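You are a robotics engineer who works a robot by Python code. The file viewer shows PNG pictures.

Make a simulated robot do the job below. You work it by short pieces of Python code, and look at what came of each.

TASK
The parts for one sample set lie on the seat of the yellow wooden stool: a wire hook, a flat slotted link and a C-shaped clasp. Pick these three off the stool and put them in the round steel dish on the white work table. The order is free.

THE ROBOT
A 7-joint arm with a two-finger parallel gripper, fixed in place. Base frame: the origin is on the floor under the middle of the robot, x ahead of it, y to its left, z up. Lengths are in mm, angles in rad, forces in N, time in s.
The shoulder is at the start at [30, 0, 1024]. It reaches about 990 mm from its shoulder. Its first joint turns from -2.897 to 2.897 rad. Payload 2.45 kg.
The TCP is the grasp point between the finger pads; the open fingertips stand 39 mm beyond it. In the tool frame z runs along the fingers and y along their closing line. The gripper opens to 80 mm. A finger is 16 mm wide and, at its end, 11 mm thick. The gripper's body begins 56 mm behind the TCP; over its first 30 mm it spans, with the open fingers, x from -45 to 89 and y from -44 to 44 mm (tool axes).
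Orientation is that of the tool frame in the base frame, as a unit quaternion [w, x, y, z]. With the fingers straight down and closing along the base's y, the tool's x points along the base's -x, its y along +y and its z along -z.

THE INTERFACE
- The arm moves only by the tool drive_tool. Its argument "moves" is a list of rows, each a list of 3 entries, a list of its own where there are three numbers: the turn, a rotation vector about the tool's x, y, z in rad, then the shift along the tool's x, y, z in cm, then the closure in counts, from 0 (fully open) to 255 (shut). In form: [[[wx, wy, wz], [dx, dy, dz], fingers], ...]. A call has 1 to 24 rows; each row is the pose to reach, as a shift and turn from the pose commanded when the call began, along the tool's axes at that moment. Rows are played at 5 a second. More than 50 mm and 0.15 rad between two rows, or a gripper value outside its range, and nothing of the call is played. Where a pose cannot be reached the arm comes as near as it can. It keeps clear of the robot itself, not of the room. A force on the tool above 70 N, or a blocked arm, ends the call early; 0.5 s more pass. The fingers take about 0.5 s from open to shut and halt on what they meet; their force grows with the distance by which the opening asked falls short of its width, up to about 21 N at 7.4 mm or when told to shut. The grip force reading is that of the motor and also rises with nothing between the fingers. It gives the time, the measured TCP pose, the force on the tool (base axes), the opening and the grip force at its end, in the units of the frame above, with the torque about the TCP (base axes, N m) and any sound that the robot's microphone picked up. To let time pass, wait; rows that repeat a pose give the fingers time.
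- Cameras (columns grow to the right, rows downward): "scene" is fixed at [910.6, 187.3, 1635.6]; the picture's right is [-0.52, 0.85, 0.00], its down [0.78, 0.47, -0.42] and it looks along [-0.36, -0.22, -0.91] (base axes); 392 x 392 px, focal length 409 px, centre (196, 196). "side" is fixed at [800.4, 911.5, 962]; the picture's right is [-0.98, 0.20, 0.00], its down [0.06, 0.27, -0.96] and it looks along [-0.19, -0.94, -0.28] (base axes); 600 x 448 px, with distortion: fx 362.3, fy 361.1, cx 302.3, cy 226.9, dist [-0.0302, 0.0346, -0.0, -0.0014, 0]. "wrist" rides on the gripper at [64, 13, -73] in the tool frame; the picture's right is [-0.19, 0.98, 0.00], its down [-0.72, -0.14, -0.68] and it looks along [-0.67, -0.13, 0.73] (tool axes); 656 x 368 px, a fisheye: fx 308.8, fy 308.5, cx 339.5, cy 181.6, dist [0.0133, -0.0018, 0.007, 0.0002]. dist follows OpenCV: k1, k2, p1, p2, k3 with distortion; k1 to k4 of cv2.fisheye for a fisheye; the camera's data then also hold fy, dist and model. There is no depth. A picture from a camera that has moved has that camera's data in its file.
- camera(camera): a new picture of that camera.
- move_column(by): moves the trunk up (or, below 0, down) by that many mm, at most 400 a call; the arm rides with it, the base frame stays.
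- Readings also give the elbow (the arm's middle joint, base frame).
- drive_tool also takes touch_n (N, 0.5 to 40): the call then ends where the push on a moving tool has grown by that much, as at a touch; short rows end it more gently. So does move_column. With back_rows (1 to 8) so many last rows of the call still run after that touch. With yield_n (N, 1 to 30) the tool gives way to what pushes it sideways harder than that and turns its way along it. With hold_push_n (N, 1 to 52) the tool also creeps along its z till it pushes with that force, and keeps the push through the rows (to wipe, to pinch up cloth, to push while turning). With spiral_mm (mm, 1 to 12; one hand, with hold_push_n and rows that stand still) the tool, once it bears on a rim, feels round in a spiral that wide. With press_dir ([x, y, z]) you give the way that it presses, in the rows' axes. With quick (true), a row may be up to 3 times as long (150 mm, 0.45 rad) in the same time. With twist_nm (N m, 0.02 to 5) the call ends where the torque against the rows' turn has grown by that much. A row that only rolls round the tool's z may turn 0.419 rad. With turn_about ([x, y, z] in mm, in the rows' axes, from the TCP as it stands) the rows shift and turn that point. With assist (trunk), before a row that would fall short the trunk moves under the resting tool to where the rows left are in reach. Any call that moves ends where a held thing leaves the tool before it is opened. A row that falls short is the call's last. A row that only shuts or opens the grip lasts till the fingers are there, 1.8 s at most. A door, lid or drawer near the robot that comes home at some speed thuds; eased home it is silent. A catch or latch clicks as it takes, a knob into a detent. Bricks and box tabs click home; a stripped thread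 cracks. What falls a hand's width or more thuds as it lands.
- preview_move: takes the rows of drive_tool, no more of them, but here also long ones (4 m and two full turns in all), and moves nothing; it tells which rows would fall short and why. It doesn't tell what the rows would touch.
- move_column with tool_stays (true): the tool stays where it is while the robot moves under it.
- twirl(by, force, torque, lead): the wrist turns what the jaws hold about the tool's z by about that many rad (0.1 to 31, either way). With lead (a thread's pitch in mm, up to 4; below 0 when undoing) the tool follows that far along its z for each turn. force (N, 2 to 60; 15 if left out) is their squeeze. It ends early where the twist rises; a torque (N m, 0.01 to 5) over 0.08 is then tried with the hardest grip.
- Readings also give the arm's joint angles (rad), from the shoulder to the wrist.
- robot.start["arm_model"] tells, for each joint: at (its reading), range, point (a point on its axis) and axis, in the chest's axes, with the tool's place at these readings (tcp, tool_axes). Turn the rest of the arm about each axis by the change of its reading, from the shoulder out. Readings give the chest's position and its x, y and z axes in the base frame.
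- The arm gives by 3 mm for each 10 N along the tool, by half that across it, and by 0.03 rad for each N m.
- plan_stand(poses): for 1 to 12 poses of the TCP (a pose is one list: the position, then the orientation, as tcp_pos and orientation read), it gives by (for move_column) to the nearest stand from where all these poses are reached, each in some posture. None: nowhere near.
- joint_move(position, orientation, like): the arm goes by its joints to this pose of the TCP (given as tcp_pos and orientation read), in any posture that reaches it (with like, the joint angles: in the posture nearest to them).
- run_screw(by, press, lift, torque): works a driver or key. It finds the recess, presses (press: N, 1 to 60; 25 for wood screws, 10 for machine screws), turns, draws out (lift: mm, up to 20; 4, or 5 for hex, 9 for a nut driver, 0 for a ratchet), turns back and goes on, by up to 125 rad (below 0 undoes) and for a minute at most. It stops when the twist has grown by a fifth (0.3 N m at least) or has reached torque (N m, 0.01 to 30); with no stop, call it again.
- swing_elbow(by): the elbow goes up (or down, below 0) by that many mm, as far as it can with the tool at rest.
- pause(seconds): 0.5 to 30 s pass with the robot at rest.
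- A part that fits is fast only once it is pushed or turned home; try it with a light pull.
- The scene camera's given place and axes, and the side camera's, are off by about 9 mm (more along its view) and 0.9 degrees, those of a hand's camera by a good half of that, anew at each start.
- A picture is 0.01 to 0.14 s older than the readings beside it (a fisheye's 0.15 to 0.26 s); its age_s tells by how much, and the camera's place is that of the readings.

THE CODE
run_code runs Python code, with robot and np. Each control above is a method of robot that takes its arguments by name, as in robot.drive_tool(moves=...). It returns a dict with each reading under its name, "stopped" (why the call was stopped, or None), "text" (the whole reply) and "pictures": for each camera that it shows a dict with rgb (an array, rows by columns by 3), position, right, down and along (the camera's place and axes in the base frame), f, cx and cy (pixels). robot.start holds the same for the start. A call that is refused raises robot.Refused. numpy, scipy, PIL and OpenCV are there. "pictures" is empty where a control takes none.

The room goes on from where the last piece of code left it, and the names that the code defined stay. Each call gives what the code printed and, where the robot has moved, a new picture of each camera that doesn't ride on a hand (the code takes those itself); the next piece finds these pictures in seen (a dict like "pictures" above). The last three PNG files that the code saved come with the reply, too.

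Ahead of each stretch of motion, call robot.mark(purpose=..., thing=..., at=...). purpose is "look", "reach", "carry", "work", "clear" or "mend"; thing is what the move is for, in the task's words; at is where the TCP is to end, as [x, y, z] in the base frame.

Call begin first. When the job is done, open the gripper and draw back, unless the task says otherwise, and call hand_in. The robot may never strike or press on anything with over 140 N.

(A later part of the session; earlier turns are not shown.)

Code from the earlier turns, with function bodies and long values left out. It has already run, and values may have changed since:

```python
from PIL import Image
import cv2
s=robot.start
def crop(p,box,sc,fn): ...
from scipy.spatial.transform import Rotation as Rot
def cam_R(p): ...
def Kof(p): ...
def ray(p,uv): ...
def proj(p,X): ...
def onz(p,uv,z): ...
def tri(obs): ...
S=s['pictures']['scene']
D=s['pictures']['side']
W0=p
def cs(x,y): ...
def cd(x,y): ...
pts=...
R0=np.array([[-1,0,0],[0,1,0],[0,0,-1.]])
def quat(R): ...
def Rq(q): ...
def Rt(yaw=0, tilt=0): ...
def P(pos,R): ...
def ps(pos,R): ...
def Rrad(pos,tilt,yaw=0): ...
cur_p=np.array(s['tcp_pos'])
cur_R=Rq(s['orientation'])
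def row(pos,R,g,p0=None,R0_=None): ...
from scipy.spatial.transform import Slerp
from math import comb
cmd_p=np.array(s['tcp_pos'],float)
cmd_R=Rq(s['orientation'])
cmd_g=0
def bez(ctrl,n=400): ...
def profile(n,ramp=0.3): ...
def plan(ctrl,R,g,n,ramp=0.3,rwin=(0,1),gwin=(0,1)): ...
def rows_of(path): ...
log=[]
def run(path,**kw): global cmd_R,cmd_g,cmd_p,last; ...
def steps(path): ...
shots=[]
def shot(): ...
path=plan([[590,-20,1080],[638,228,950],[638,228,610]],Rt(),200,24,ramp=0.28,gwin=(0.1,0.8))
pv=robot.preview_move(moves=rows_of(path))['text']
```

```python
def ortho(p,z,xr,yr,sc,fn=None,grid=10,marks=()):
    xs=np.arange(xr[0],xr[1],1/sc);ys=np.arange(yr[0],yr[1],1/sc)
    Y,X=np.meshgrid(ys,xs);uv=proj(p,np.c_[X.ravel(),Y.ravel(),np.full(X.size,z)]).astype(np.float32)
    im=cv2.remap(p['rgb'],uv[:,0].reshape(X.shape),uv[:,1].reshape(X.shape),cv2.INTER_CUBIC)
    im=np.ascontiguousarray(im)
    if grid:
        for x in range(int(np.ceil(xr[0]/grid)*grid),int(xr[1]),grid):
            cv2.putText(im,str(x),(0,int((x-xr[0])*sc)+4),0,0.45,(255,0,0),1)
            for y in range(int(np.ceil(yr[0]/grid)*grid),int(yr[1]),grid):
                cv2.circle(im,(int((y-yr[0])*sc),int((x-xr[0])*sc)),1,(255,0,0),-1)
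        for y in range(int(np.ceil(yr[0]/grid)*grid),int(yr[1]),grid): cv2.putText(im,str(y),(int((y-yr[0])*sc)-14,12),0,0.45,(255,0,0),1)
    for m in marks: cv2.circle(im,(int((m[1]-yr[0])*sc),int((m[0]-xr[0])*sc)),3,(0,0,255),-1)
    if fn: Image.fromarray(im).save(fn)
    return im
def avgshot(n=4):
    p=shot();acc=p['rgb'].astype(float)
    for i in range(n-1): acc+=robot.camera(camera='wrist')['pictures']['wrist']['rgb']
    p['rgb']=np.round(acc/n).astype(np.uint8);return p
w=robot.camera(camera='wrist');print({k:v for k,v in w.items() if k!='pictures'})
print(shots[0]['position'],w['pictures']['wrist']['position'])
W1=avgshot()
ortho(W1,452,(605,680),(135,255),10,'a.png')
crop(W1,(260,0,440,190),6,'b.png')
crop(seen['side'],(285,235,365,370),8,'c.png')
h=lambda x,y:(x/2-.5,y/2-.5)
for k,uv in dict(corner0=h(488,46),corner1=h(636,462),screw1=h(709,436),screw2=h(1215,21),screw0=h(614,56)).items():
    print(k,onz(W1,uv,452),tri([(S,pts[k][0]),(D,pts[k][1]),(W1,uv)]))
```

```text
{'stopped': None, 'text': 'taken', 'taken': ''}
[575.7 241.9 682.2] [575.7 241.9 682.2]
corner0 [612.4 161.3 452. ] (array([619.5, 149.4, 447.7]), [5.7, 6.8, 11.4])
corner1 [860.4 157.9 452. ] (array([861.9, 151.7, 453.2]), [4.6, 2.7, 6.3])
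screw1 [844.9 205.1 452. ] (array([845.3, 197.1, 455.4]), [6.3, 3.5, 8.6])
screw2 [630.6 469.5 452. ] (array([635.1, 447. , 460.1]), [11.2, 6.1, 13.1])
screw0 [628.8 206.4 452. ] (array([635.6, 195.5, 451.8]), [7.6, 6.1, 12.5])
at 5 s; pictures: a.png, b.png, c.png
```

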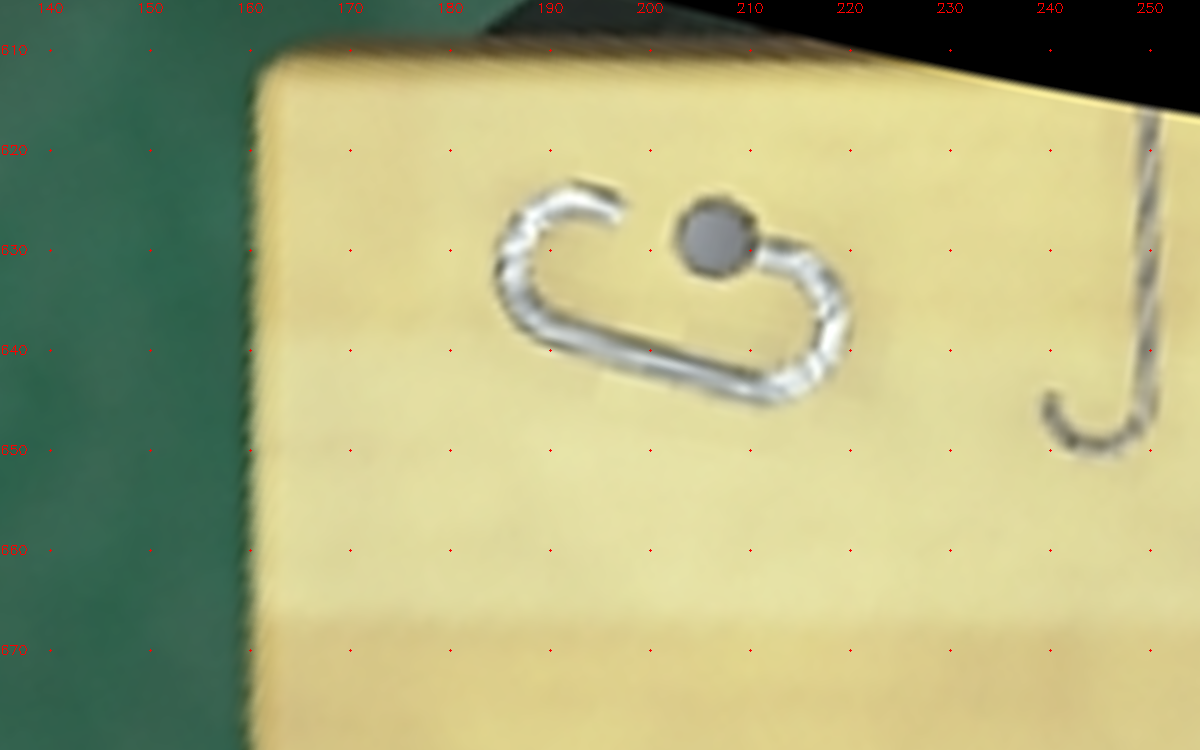

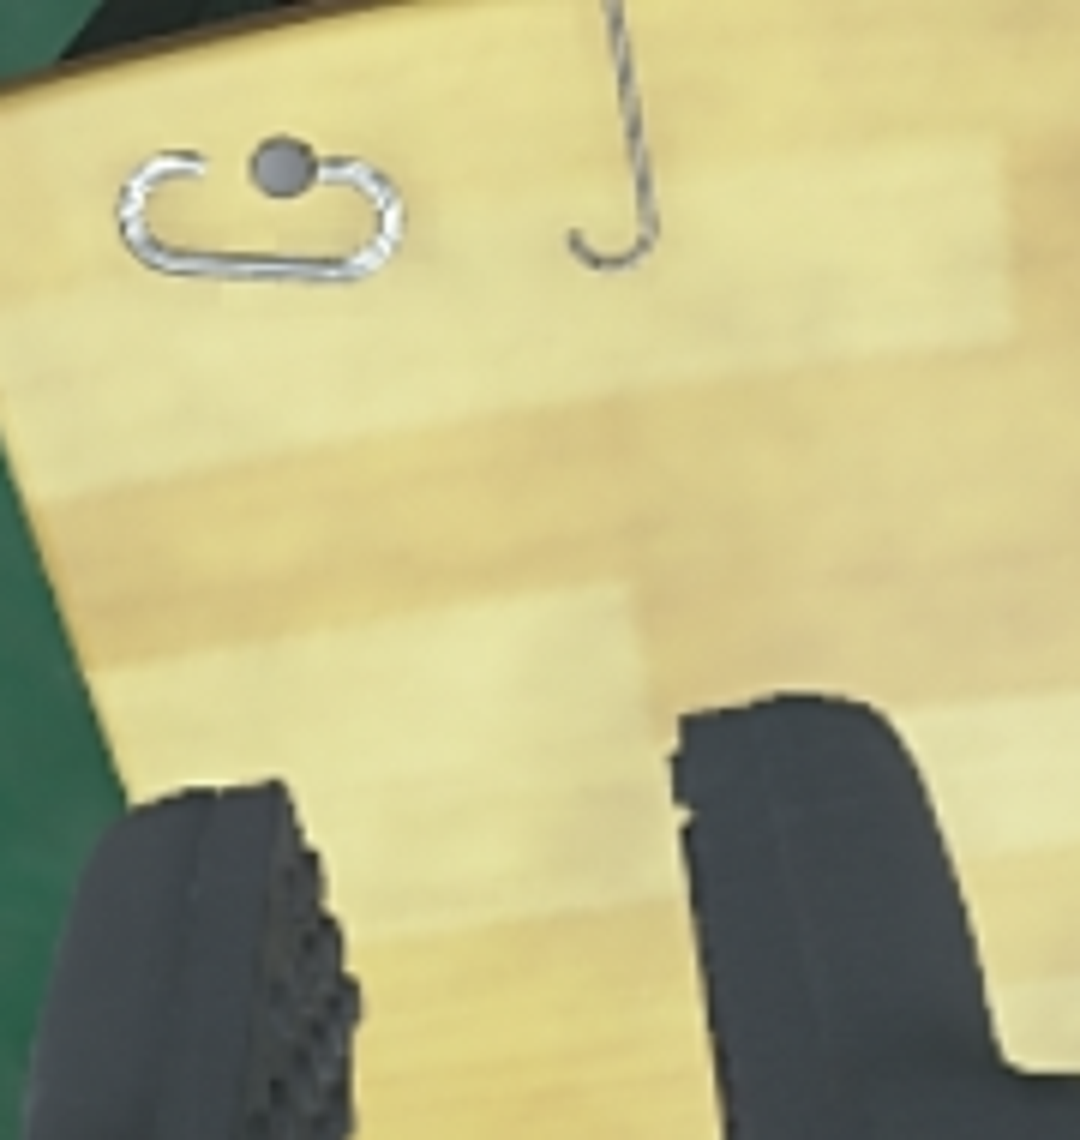

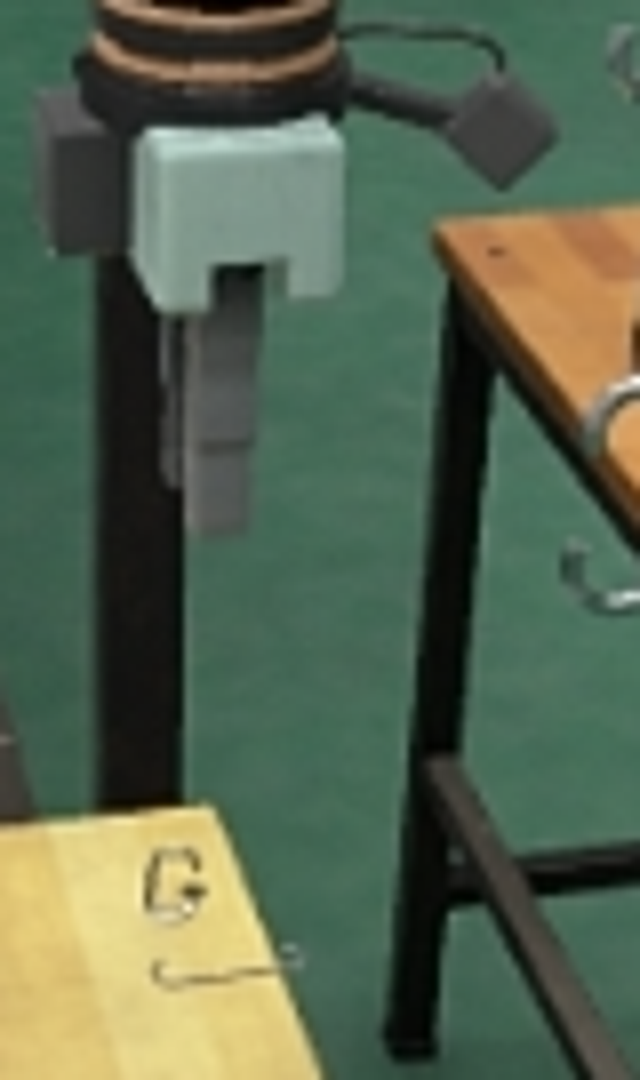

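```python
np.set_printoptions(precision=2,suppress=True)
W0['tcp']=np.array(s['tcp_pos']);W0['R']=Rq(s['orientation']);W0['w']=79.9
for W in (W0,W1):
    print('cam in tool',W['R'].T@(W['position']-W['tcp']));print(np.round(W['R'].T@cam_R(W),4).tolist())
def tool_ray(W,uv): return W['R'].T@(W['position']-W['tcp']),W['R'].T@ray(W,uv)
for W,uvs in ((W0,[h(460,235),h(914,158)]),(W1,[(306.2,129.5),(372.8,118.8)])):
    for uv in uvs:
        o,d=tool_ray(W,uv);print(W['w'],'x=8:',o+d*(8-o[0])/d[0],'z=39',o+d*(39-o[2])/d[2],'z=50',o+d*(50-o[2])/d[2])
a=Image.fromarray(np.clip((W0['rgb']/255.)**0.6*255,0,255).astype(np.uint8))
im=Image.new('RGB',(1320,1140));im.paste(a.crop((145,105,255,295)).resize((660,1140),Image.BICUBIC),(0,0));im.paste(a.crop((445,65,555,255)).resize((660,1140),Image.BICUBIC),(660,0));im.save('a.png')
crop(np.clip((W1['rgb']/255.)**0.9*600,0,255).astype(np.uint8),(220,105,480,368),4.5,'b.png')
for nm,c in (('side',D),('scene',S)):
    print(nm,'start tips',proj(c,[W0['tcp']+W0['R']@np.array([0,y,39]) for y in(-45,45)]))
print('side now',proj(D,[W1['tcp']+W1['R']@np.array([0,20,z]) for z in(39,45,50)]),'seen',285+218/8-.5,235+537/8-.5)
im=Image.new('RGB',(1400,800));im.paste(Image.fromarray(S['rgb']).crop((40,0,120,80)).resize((800,800),Image.BICUBIC),(0,0));im.paste(Image.fromarray(D['rgb']).crop((290,20,350,100)).resize((600,800),Image.BICUBIC),(800,0));im.save('c.png')
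```

```text
cam in tool [ 64.37  13.63 -71.9 ]
[[-0.1966, -0.7187, -0.6669], [0.9805, -0.1443, -0.1335], [-0.0003, -0.6801, 0.7331]]
cam in tool [ 64.4   13.09 -74.46]
[[-0.192, -0.7191, -0.6678], [0.9814, -0.1417, -0.1295], [-0.0015, -0.6803, 0.733]]
79.9 x=8: [  8.   -47.64  43.05] z=39 [  9.99 -45.48  39.  ] z=50 [  4.59 -51.34  50.  ]
79.9 x=8: [ 8.   51.22 41.82] z=39 [ 9.4  50.29 39.  ] z=50 [ 3.94 53.92 50.  ]
17.7 x=8: [ 8.   -9.78 17.02] z=39 [ -5.56 -15.28  39.  ] z=50 [-12.34 -18.03  50.  ]
17.7 x=8: [ 8.   13.88 16.81] z=39 [-5.71 14.07 39.  ] z=50 [-12.51  14.16  50.  ]
side start tips [[310.05  95.28]
 [316.57  93.24]]
scene start tips [[ 74.68  43.61]
 [112.76  62.33]]
side now [[313.96 315.07]
 [313.92 317.58]
 [313.9  319.66]] seen 311.75 301.625
at 5 s; pictures: a.png, b.png, c.png
```

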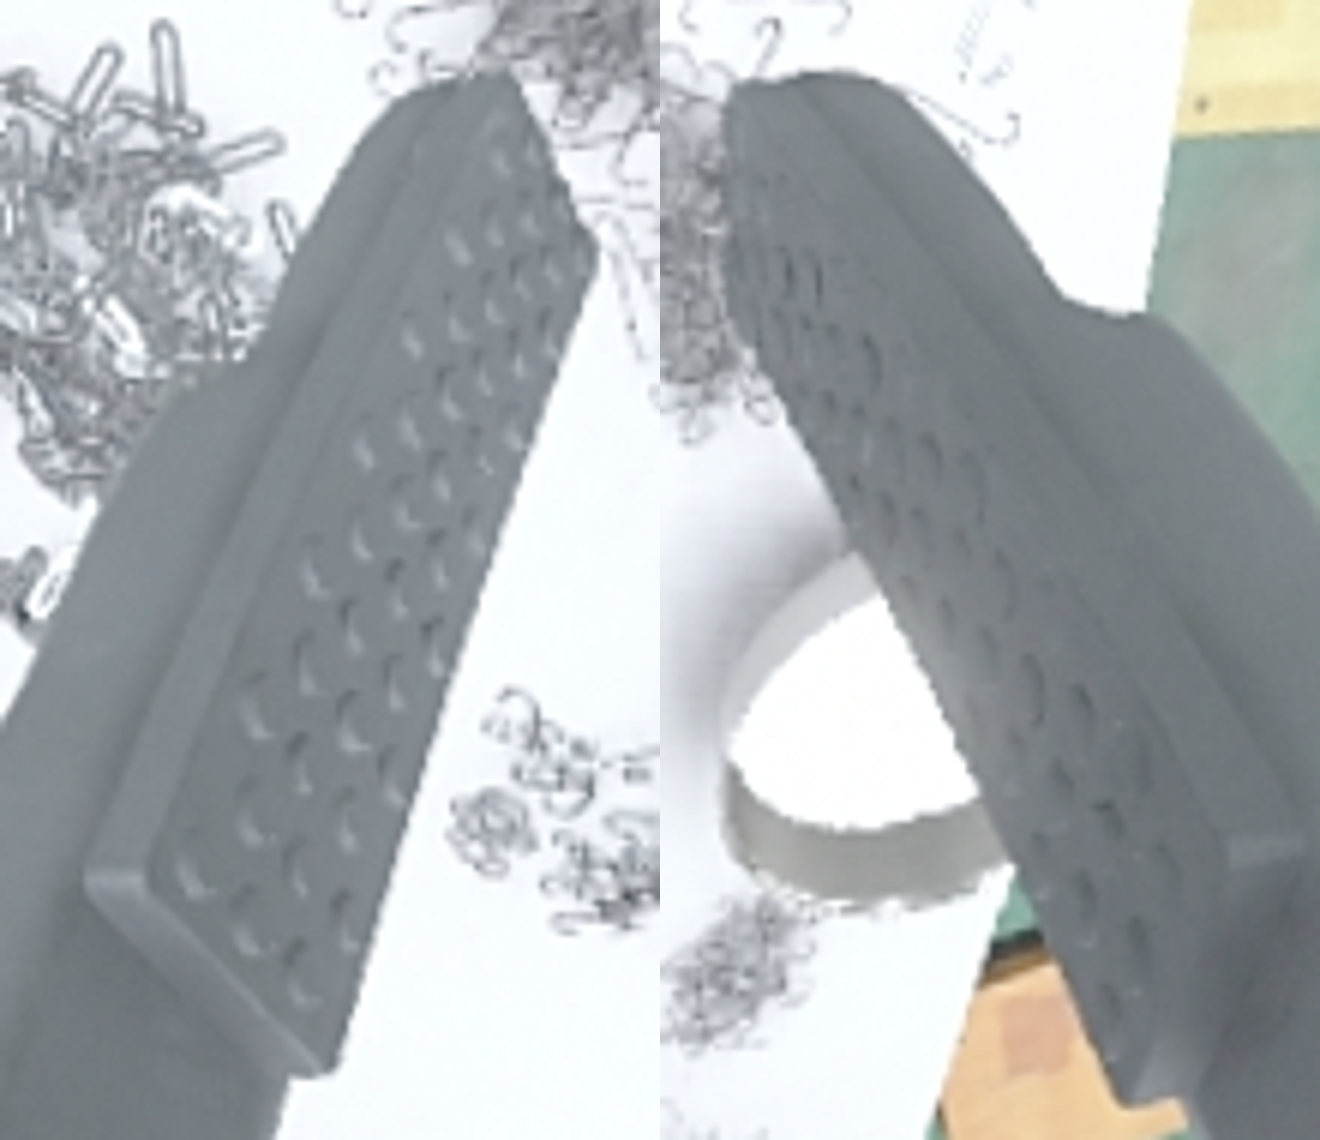

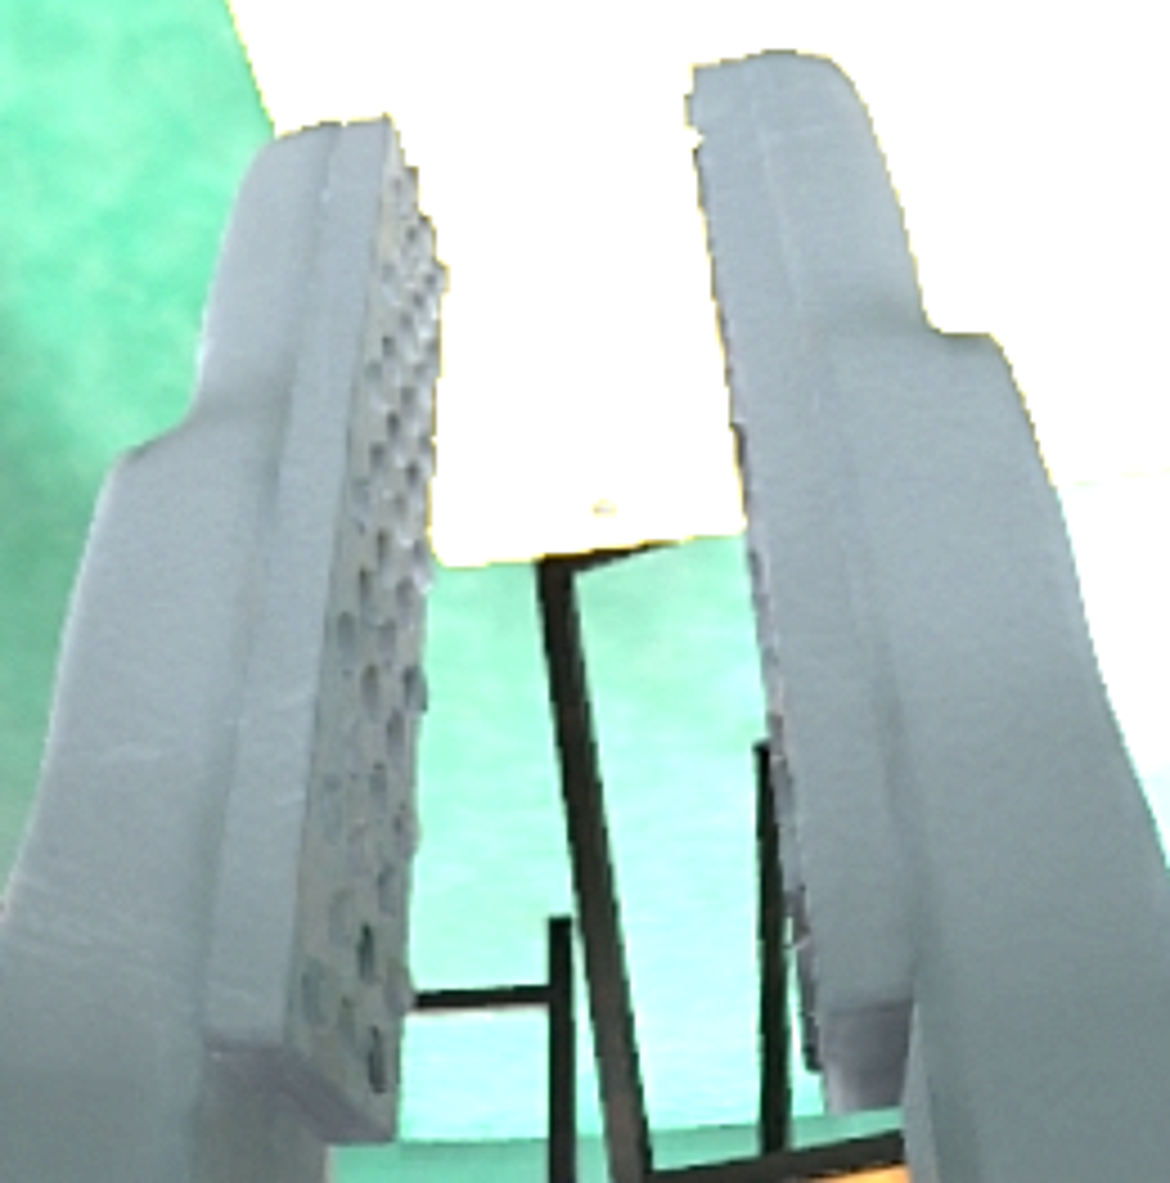

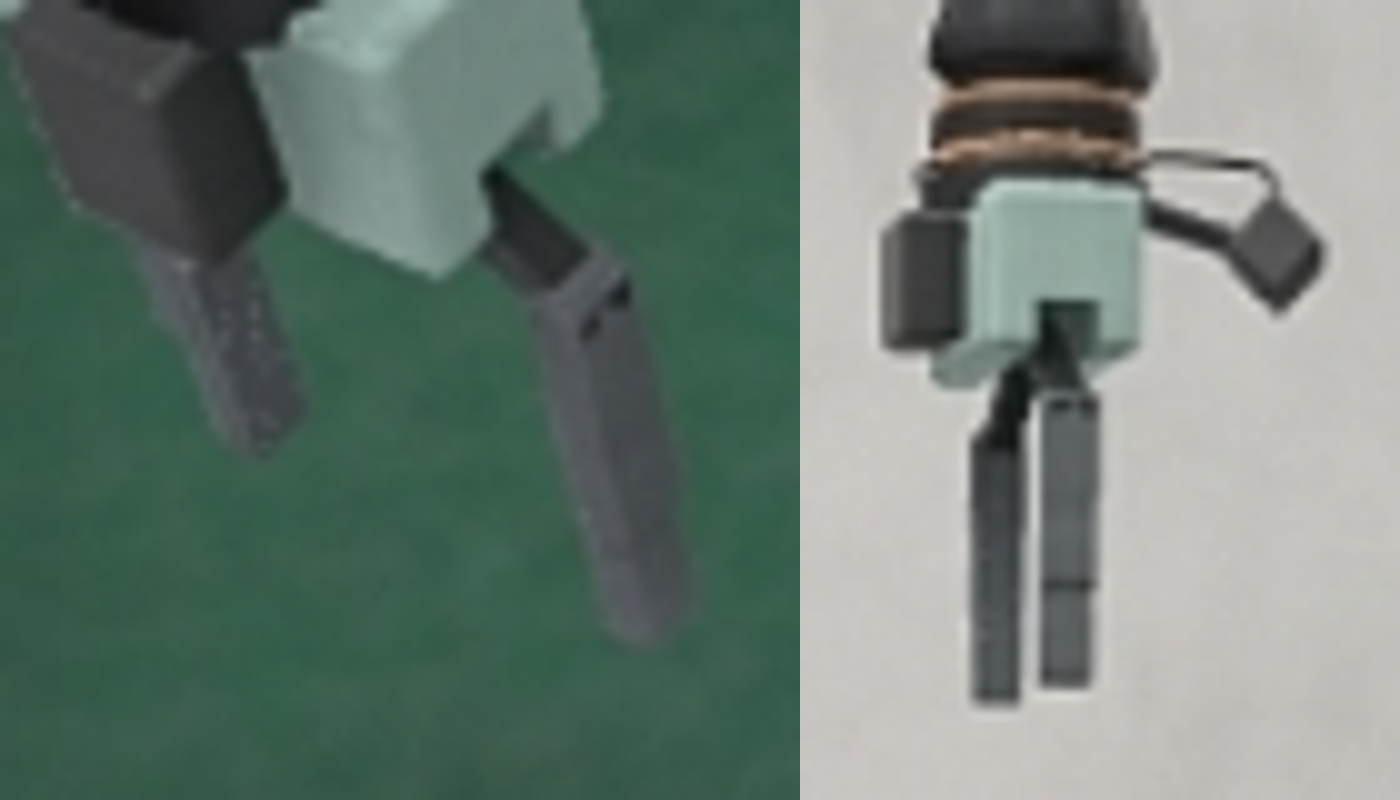

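```python
D1=seen['side'];S1=seen['scene']
def ony(p,uv,y):
    d=ray(p,uv);o=np.array(p['position']);return o+d*(y-o[1])/d[1]
f0=lambda x,y:(290+(x-800)/10-.5,20+y/10-.5)
f1=lambda x,y:(285+x/8-.5,235+y/8-.5)
for nm,a_,ya,b_,yb in [('body top',f0(1060,185),42,f1(245,140),42),('body bottom',f0(1060,342),42,f1(245,303),42),('step',f0(1066,585),53,f1(222,443),22),('tip',f0(1066,686),42,f1(218,537),20),('cam low',f0(1278,315),13,f1(502,190),25),('far tip',f0(996,706),-50,f1(175,490),-10)]:
    print(nm,ony(D,a_,W0['tcp'][1]+ya)-W0['tcp'],ony(D,b_,W1['tcp'][1]+yb)-W1['tcp'])
print(last['text'])
```

```text
body top [  3.89  42.   115.58] [  4.54  42.   111.52]
body bottom [ 3.52 42.   72.91] [ 4.08 42.   68.69]
step [ 3.72 53.    3.77] [ 4.87 22.   21.18]
tip [  0.8   42.   -23.92] [ 5.24 20.   -6.77]
cam low [-72.48  13.    88.03] [-67.07  25.    86.52]
far tip [  2.25 -50.   -22.51] [ 10.27 -10.    -7.67]
t: 5.3
tcp_pos: [640.2, 228.4, 607.9]
orientation: [0.001, 0.002, 1.0, -0.001]
ft_force: [0.5, -0.3, 0.0]
ft_torque: [-0.03, -0.03, 0.01]
grip_width: 17.7
grasp_force: 0.0
joint angles: [-0.29, 1.304, 0.119, 1.222, -0.197, 0.627, 0.485]
elbow: [415.5, 119.8, 1095.3]
joints allow a turn about the tool's z of: [3.142, -4.014]
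trunk travel left (down, up): [-53.0, 487.0]
chest position: [-0.1, 0.6, 1024.0]
chest axes: [[1.0, 0.0001, -0.0004], [-0.0001, 1.0, -0.0001], [0.0004, 0.0001, 1.0]]
at 5 s; pictures: none, as the robot has not moved
```

```python
from scipy.optimize import least_squares
Cp0=np.array([64.4,13.3,-73.1]);CR0=Rot.from_matrix([W0['R'].T@cam_R(W0),W1['R'].T@cam_R(W1)]).mean().as_matrix()
def mkcam(base,pos,R):
    q=dict(base);q['position']=np.array(pos);q['right'],q['down'],q['along']=R.T;return q
L0=lambda x,y:(145+x/6-.5,105+y/6-.5);Rr0=lambda x,y:(445+(x-660)/6-.5,65+y/6-.5);G1=lambda x,y:(220+x/4.5-.5,105+y/4.5-.5)
# (open?, side, near?, tip?, uv)
pad=[(1,-1,1,1,L0(503,72)),(1,-1,-1,1,L0(598,255)),(1,-1,1,0,L0(150,880)),(1,-1,-1,0,L0(335,1070)),(1,1,1,1,Rr0(728,92)),(1,1,-1,1,Rr0(728,280)),(1,1,1,0,Rr0(1228,845)),(1,1,-1,0,Rr0(1125,1100)),
(0,-1,1,1,G1(388,116)),(0,-1,-1,1,G1(443,275)),(0,-1,1,0,G1(285,1045)),(0,-1,-1,0,G1(392,1138)),(0,1,1,1,G1(694,68)),(0,1,1,0,G1(820,1012)),(0,1,-1,0,G1(828,1110))]
def padres(x):
    c=mkcam(W1,Cp0+CR0@x[:3],CR0@Rot.from_rotvec(x[3:6]).as_matrix());at,ab,gt,gb,zt,r,L=x[6:13]
    X=[[n*(at if t else ab),sd*((79.9 if o else 17.5)/2+(gt if t else gb)),zt-(0 if o else r)-(0 if t else L)] for o,sd,n,t,uv in pad]
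    return (proj(c,X)-np.array([q[4] for q in pad])).ravel()
def f(x): return np.r_[padres(x)/0.8,x[:3]/[4,4,8],x[3:6]/0.008,(x[10]-39)/1,(x[11]-21.4)/1.5]
sol=least_squares(f,np.r_[np.zeros(6),8,8,0,0,39,21,55],x_scale=np.r_[1,1,1,.01,.01,.01,np.ones(7)])
x=sol.x;print('cam',Cp0+CR0@x[:3],np.degrees(x[3:6]),x[6:]);print(padres(x).reshape(-1,2).T);print(np.sqrt(np.diag(np.linalg.inv(sol.jac.T@sol.jac))))
```

```text
cam [ 54.6    9.   -56.75] [-0.24  0.24 -0.03] [ 6.95  7.34  1.23  0.93 38.63 19.49 59.67]
[[ 1.77 -0.7  -0.35 -0.44  0.79  0.17 -0.56 -0.45  0.51 -0.64 -0.42  0.6
  -0.19  0.27 -0.12]
 [ 0.53 -0.82  0.63 -0.01 -1.54  0.97  0.62 -0.94  0.34  0.22 -0.36  0.88
  -0.09 -0.93  0.64]]
[0.19 0.84 0.84 0.   0.   0.   0.12 0.13 0.15 0.1  0.98 0.13 0.39]
at 5 s; pictures: none, as the robot has not moved
```

```python
def toolpose(W):
    R=cam_R(W)@CR0.T;return W['position']-R@Cp0,R
def wcam(W,x):
    t,R=toolpose(W);return mkcam(W,t+R@(Cp0+CR0@x[:3]),R@CR0@Rot.from_rotvec(x[3:6]).as_matrix())
def fcam(C,x):
    R=cam_R(C);return mkcam(C,C['position']+R@x[:3],R@Rot.from_rotvec(x[3:6]).as_matrix())
cams={'S':S,'D':D,'W0':W0,'W1':W1}
g0=lambda x,y:(40+x/10-.5,y/10-.5)
obs={'corner0':{'S':cs(332,141),'D':cd(729,94),'W1':h(485,42)},
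'corner1':{'S':cs(79,599),'D':cd(130,162),'W1':h(635,463)},
'corner2':{'S':cs(985,522),'W0':h(1250,16)},
'corner3':{'W0':h(1222,168),'W1':h(1167,378)},
'screw0':{'S':cs(397,218),'D':cd(714,158),'W1':h(614.5,56)},
'screw1':{'S':cs(182,620),'D':cd(171,222),'W1':h(709,436),'W0':(445+(1202-660)/6-.5,65+104/6-.5)},
'screw2':{'S':cs(880,503),'D':cd(908,684),'W1':h(1215.5,21),'W0':h(1228.5,27.5)},
'screw3':{'W1':h(1121,372),'W0':h(1202,159)}}
t0,Rr=toolpose(W0);t1,R1=toolpose(W1)
def ba(x,names,verbose=False):
    C={k:(wcam(c,x) if k[0]=='W' else fcam(c,x[13:19] if k=='S' else x[19:25])) for k,c in cams.items()}
    r=[padres(x)/0.8,x[:3]/[5,5,12],x[3:6]/0.008,[(x[10]-39)/1,(x[11]-21.4)/1.5],x[13:16]/[8,8,20],x[16:19]/0.013,x[19:22]/[8,8,20],x[22:25]/0.013]
    for i,n in enumerate(names):
        X=np.r_[x[26+2*i:28+2*i],x[25]]
        for k,uv in obs[n].items():
            e=proj(C[k],X)-uv;r.append(e/((1.2 if 'corner' in n else 0.6)*(1.5 if k[0]=='W' else 1)))
            if verbose: print(n,k,X,e)
    zt=x[10]
    for k,X,uv in [('D',t0+Rr@[0,50,zt],f0(1066,684)),('D',t0+Rr@[0,-46,zt],f0(996,706)),('D',t1+R1@[0,19,zt-x[11]],f1(218,537)),('S',t0+Rr@[-8,46,zt],g0(640,642)),('S',t0+Rr@[-8,-42,zt],g0(263,462))]:
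        e=proj(C[k],X)-uv;r.append(e/1.0)
        if verbose: print('tip',k,e)
    return np.concatenate(r)
def solve(verbose=True):
    global XB,names,Sc,Dc
    names=list(obs);x0=np.r_[sol.x,np.zeros(12),445]
    for n in names:
        k=[k for k in obs[n] if k!='W0'][-1];x0=np.r_[x0,onz(cams[k],obs[n][k],450)[:2]]
    xs=np.ones(len(x0));xs[[3,4,5,16,17,18,22,23,24]]=.002
    so=least_squares(ba,x0,args=(names,),x_scale=xs);XB=so.x
    if verbose: ba(XB,names,True)
    sd=np.sqrt(np.diag(np.linalg.inv(so.jac.T@so.jac)))
    print('wrist',XB[:3],np.degrees(XB[3:6]),'pad',XB[6:13]);print('S',XB[13:16],np.degrees(XB[16:19]),'D',XB[19:22],np.degrees(XB[22:25]));print('seat',XB[25],sd[25])
    Sc=fcam(S,XB[13:19]);Dc=fcam(D,XB[19:25])
solve()
ortho(wcam(W1,XB),XB[25]+1,(605,680),(145,265),10,'a.png')
print(t1)
```

```text
corner0 S [619.79 160.89 447.45] [0.31 0.35]
corner0 D [619.79 160.89 447.45] [ 0.39 -0.39]
corner0 W1 [619.79 160.89 447.45] [-0.1   0.25]
corner1 S [859.25 159.26 447.45] [-0.15 -0.32]
corner1 D [859.25 159.26 447.45] [ 0.12 -0.73]
corner1 W1 [859.25 159.26 447.45] [0.85 0.39]
corner2 S [619.89 498.98 447.45] [-0.1  -0.21]
corner2 W0 [619.89 498.98 447.45] [0.7  0.49]
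corner3 W0 [858.6  498.59 447.45] [-1.43 -0.65]
corner3 W1 [858.6  498.59 447.45] [0.61 0.42]
screw0 S [636.72 204.52 447.45] [0.02 0.3 ]
screw0 D [636.72 204.52 447.45] [0.05 0.25]
screw0 W1 [636.72 204.52 447.45] [-0.23 -0.08]
screw1 S [843.22 203.97 447.45] [-0.03 -0.22]
screw1 D [843.22 203.97 447.45] [0.05 0.3 ]
screw1 W1 [843.22 203.97 447.45] [-0.08  0.37]
screw1 W0 [843.22 203.97 447.45] [ 0.14 -0.07]
screw2 S [637.23 455.   447.45] [0.06 0.04]
screw2 D [637.23 455.   447.45] [-0.24  0.07]
screw2 W1 [637.23 455.   447.45] [-0.05 -0.16]
screw2 W0 [637.23 455.   447.45] [ 0.12 -0.47]
screw3 W1 [843.6  454.23 447.45] [0.06 0.1 ]
screw3 W0 [843.6  454.23 447.45] [-0.11 -0.19]
tip D [-0.14  0.14]
tip D [-0.12  0.09]
tip D [ 0.39 -1.06]
tip S [-0.06  0.22]
tip S [ 0.02 -0.29]
wrist [-2.43 -3.34 19.11] [-0.13  0.3  -0.1 ] pad [ 6.95  7.32  1.25  0.91 38.78 19.51 59.79]
S [ 2.83  1.05 -0.25] [-0.21  0.65  0.4 ] D [-1.18  1.46 -0.42] [-0.71  0.32 -0.25]
seat 447.44521466235324 1.8006385345226763
[640.24 228.39 609.26]
at 5 s; pictures: a.png
```

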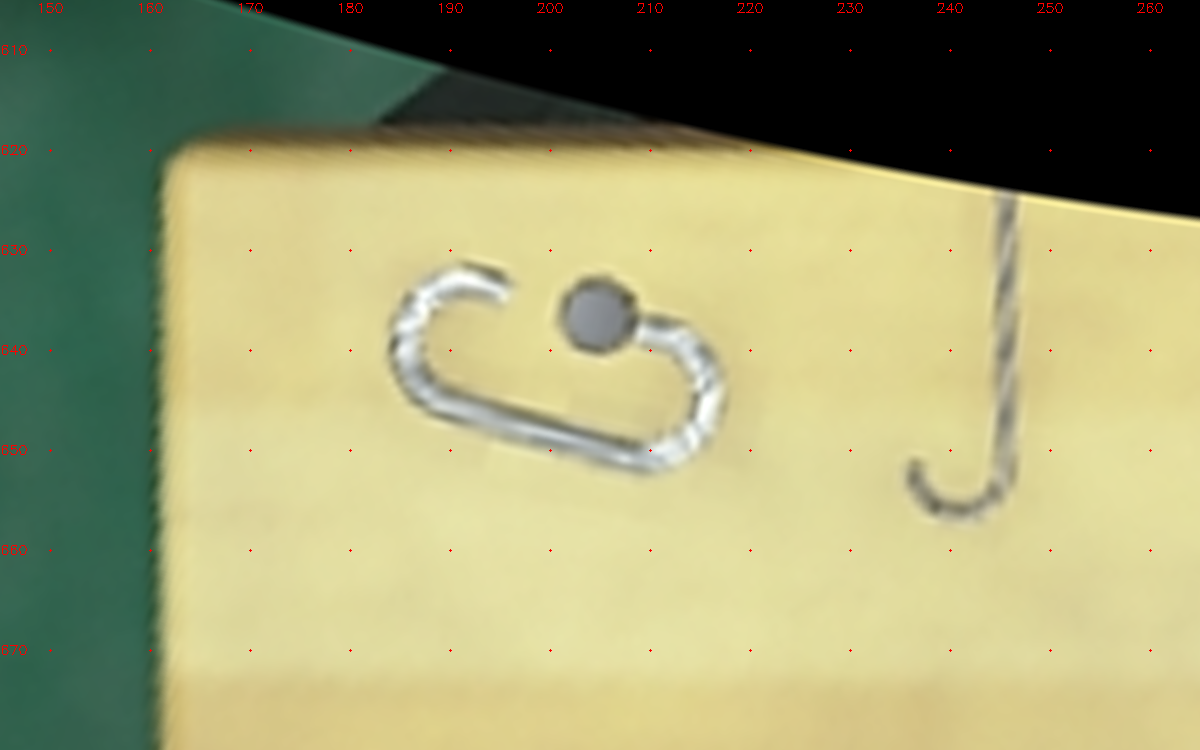

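```python
gc=lambda w:255*(1-w/80.)
robot.mark(purpose='reach',thing='wire hook',at=[634,245.5,464])
path=plan([[633.5,245.5,560],[633.5,245.5,481]],Rt(1),gc(10),10,ramp=0.45,gwin=(0,0.05))
print(steps(path));run(path)
W2=avgshot();print(toolpose(W2))
crop(W2,(0,0,656,368),2,'a.png');crop(W2,(260,40,440,190),7,'b.png')
ortho(wcam(W2,XB),XB[25]+1,(595,680),(165,285),10,'c.png')
```

```text
[ 3.38  9.69 14.83 18.19 19.4  19.4  18.18 14.81  9.66  3.34]
t: 7.8
tcp_pos: [633.8, 245.7, 481.3]
orientation: [0.0, -0.007, 1.0, -0.001]
ft_force: [-0.1, -0.8, 0.1]
ft_torque: [-0.01, -0.02, 0.0]
grip_width: 8.9
grasp_force: 0.0
joint angles: [-0.333, 1.616, 0.112, 0.911, -0.194, 0.621, 0.471]
elbow: [410.3, 134.6, 968.9]
joints allow a turn about the tool's z of: [2.967, -3.84]
trunk travel left (down, up): [-53.0, 487.0]
chest position: [-0.1, 0.6, 1024.0]
chest axes: [[1.0, 0.0001, -0.0004], [-0.0001, 1.0, -0.0001], [0.0004, 0.0001, 1.0]]
(array([635.71, 244.73, 479.41]), array([[-1.  , -0.02,  0.  ],
       [-0.02,  1.  , -0.  ],
       [-0.  , -0.  , -1.  ]]))
at 8 s; pictures: scene, side, a.png, b.png, c.png
```

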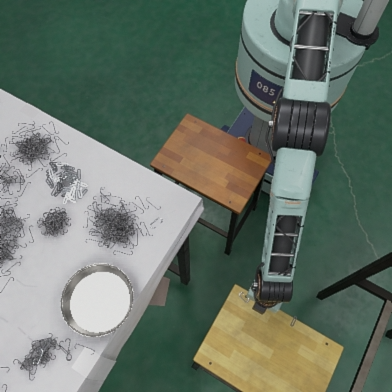

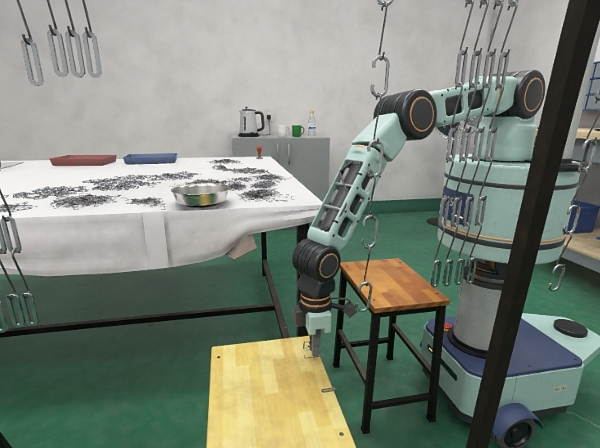

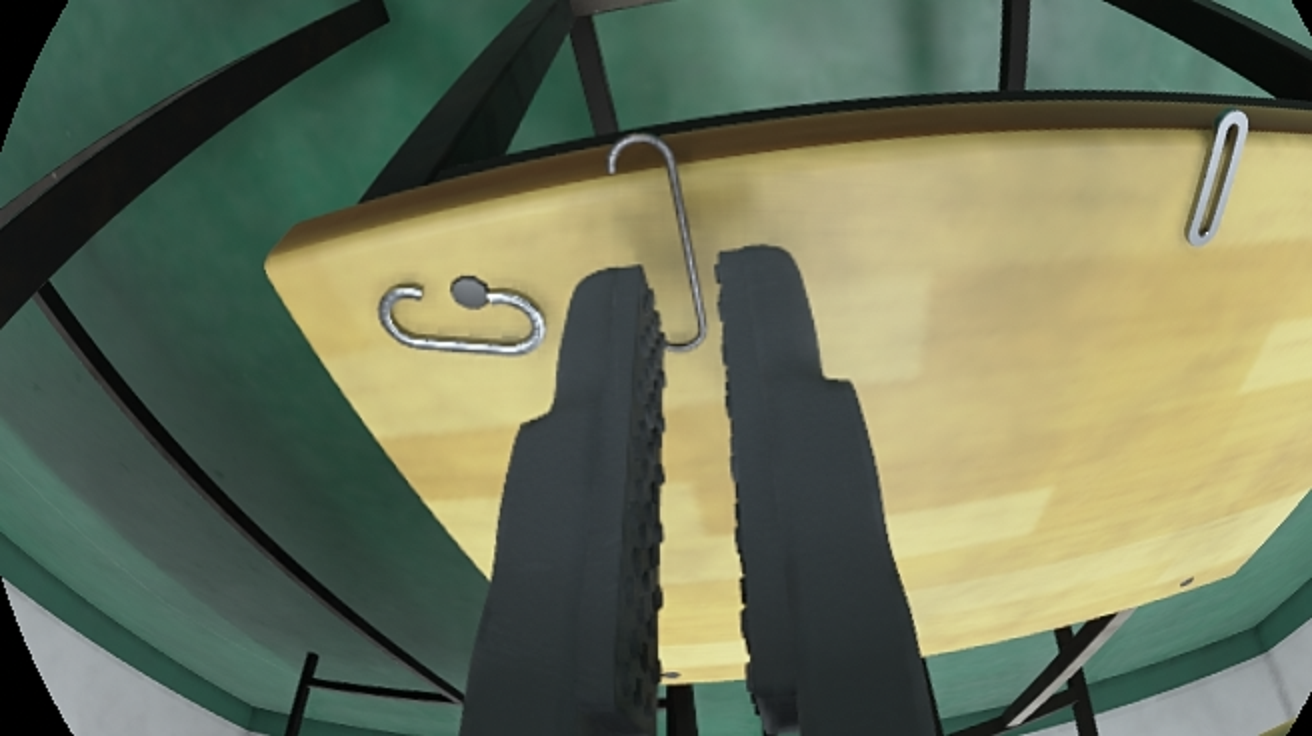

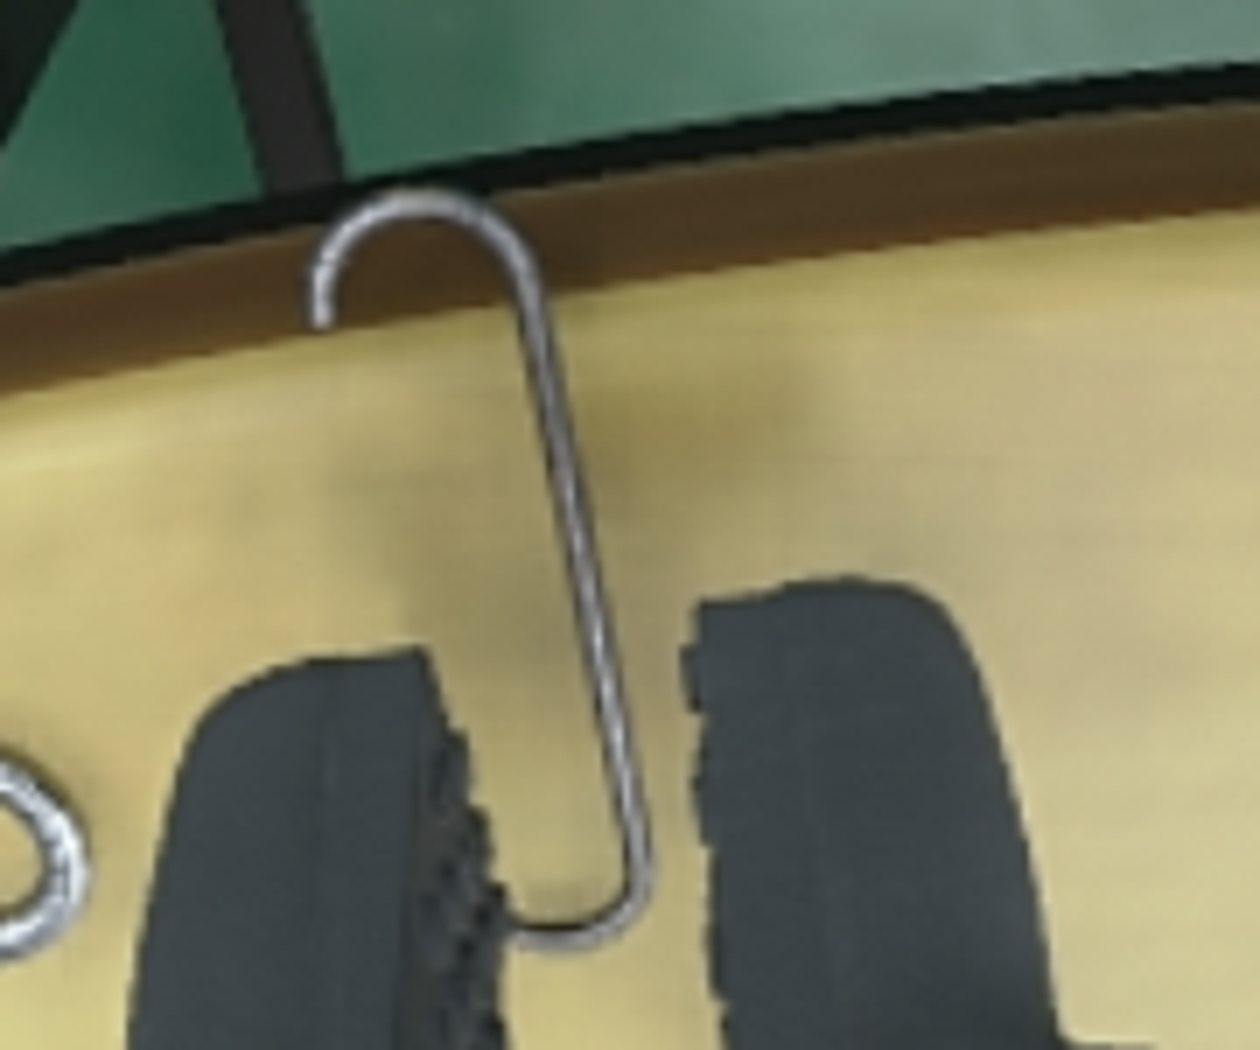

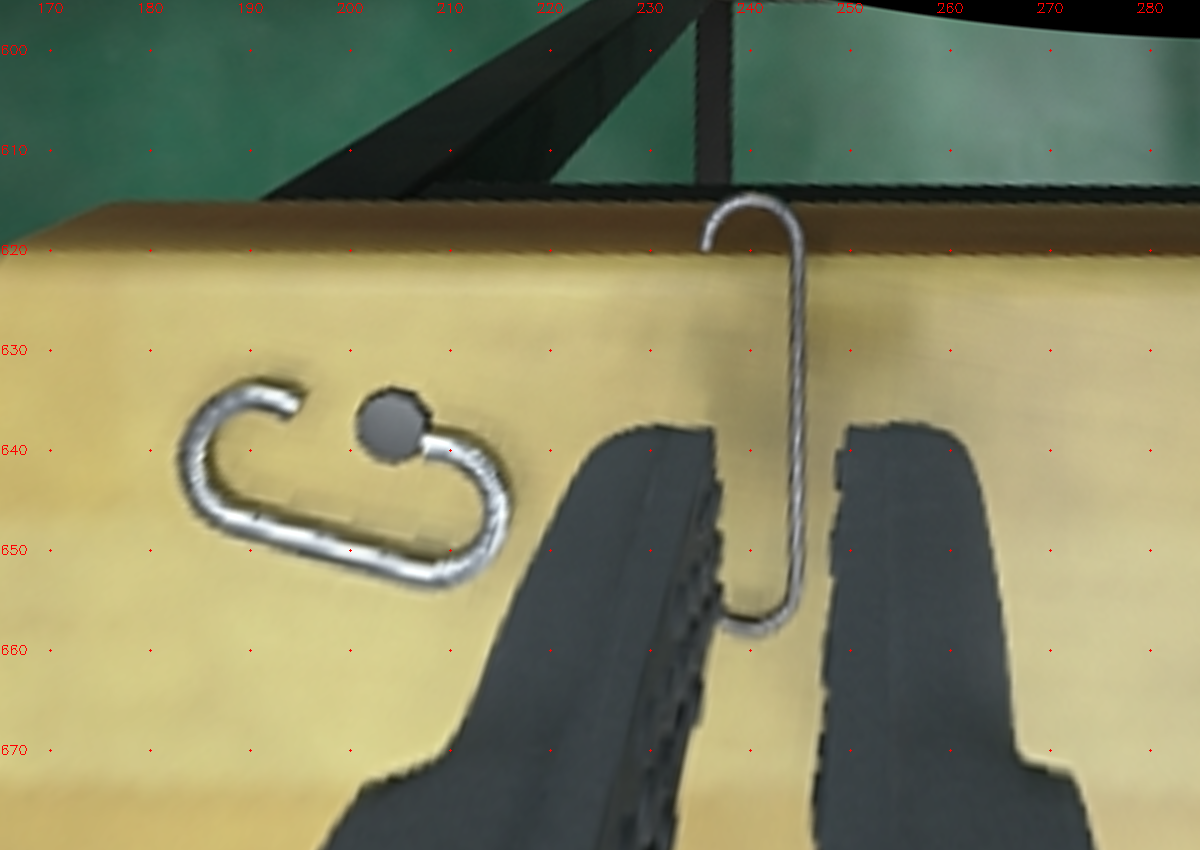

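```python
def tcam(): return mkcam(W1,Cp0+CR0@XB[:3],CR0@Rot.from_rotvec(XB[3:6]).as_matrix())
def tipat(uv):
    c=tcam();d=ray(c,uv);o=c['position'];return o+d*(XB[6]-o[0])/d[0]
k7=lambda x,y:(260+x/7-.5,40+y/7-.5)
print('8.9',tipat(k7(426,647)),tipat(k7(698,602)));print('17.7',tipat((306.2,129.5)),tipat((372.8,118.8)))
c2=wcam(W2,XB);t2,R2=toolpose(W2)
for z in (446,447.5,449,450.5):
    a=onz(c2,h(469.5,292),z);b=onz(c2,h(1187,582),z);c=onz(c2,h(672,675),z);print(z,a,b,c,np.linalg.norm(a-b),np.linalg.norm(a-c),'ref',np.hypot(843.6-636.72,454.23-204.52),843.22-636.72)
ortho(c2,XB[25]+1.5,(595,670),(310,390),12,'c.png')
print(onz(Sc,cs(682,369),448),onz(Dc,cd(835,418),448))
```

```text
8.9 [ 6.95 -5.63 17.2 ] [ 6.95  5.66 17.26]
17.7 [  6.95 -10.07  19.84] [ 6.95  9.79 19.72]
446 [638.89 202.85 446.  ] [854.36 460.57 446.  ] [851.16 201.74 446.  ] 335.92502515841795 212.27529232911996 ref 324.275220299054 206.5
447.5 [637.92 203.68 447.5 ] [849.81 457.11 447.5 ] [846.66 202.59 447.5 ] 330.33479603433693 208.74275550504305 ref 324.275220299054 206.5
449 [636.96 204.51 449.  ] [845.26 453.65 449.  ] [842.17 203.44 449.  ] 324.7445669102559 205.21021868096625 ref 324.275220299054 206.5
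450.5 [635.99 205.35 450.5 ] [840.71 450.19 450.5 ] [837.67 204.29 450.5 ] 319.15433778617495 201.67768185688948 ref 324.275220299054 206.5
[629.81 351.41 448.  ] [628.86 350.31 448.  ]
at 8 s; pictures: c.png
```

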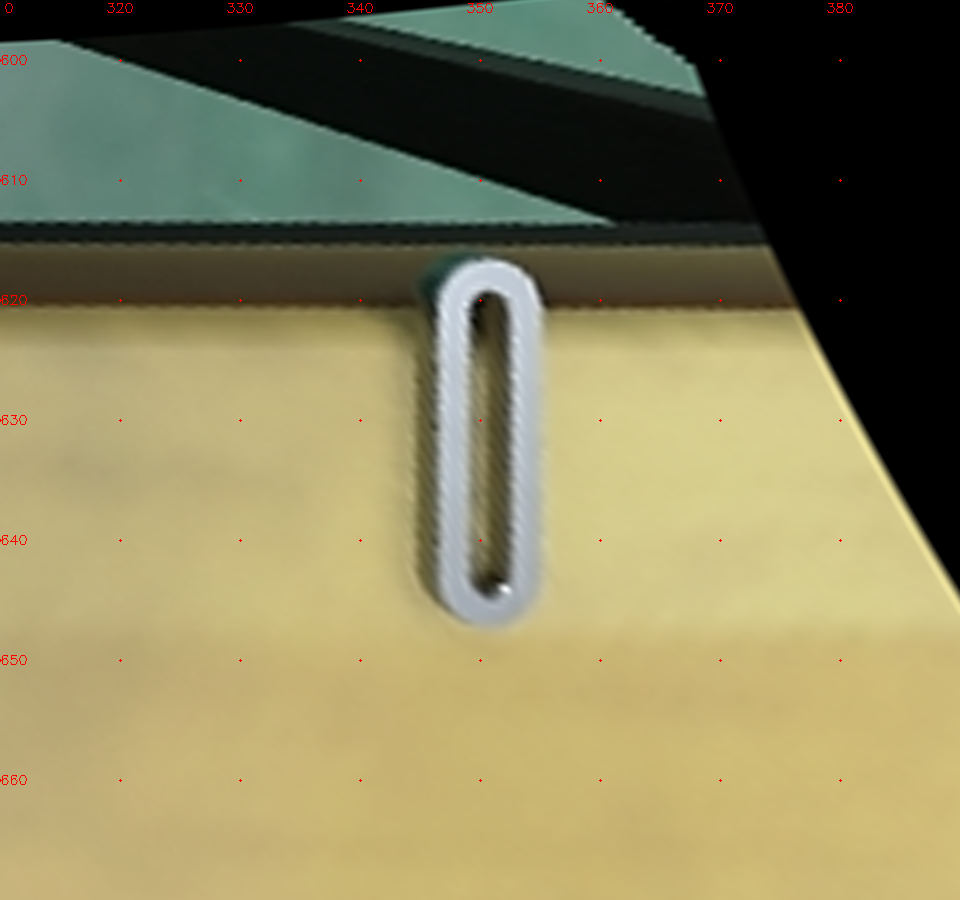

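```python
def descend(dzs,dxy=(0,0),R=None,g=None,**kw):
    R=cmd_R if R is None else R;g=cmd_g if g is None else g
    sl=Slerp([0,1],Rot.from_matrix([cmd_R,R]));path=[]
    for i,dz in enumerate(dzs):
        a=min(1,(i+1)/3);path.append((cmd_p+np.r_[np.array(dxy)*a,-dz],sl([a]).as_matrix()[0],g))
    return run(path,**kw)
descend([3,7,10,12,13,14,15,15.8,16.5],dxy=(0.7,0),R=Rt(0.3),touch_n=3)
W3=avgshot();print(toolpose(W3)[0]);crop(W3,(260,40,440,190),7,'b.png')
```

```text
t: 10.1
tcp_pos: [635.0, 245.8, 468.5]
orientation: [0.0, -0.003, 1.0, 0.0]
ft_force: [-0.5, -0.5, 2.4]
ft_torque: [-0.05, 0.02, -0.01]
grip_width: 8.8
grasp_force: 0.0
joint angles: [-0.335, 1.658, 0.112, 0.857, -0.188, 0.634, 0.473]
elbow: [410.1, 134.4, 949.5]
joints allow a turn about the tool's z of: [2.967, -3.84]
trunk travel left (down, up): [-53.0, 487.0]
chest position: [-0.2, 0.6, 1024.0]
chest axes: [[1.0, 0.0001, -0.0002], [-0.0001, 1.0, -0.0001], [0.0002, 0.0001, 1.0]]
stopped in row 9: the force on the tool changed by as much as was asked; the commanded pose now lies on the row's line, as far along as the tool got
[635.89 244.38 466.32]
at 10 s; pictures: scene, side, b.png
```

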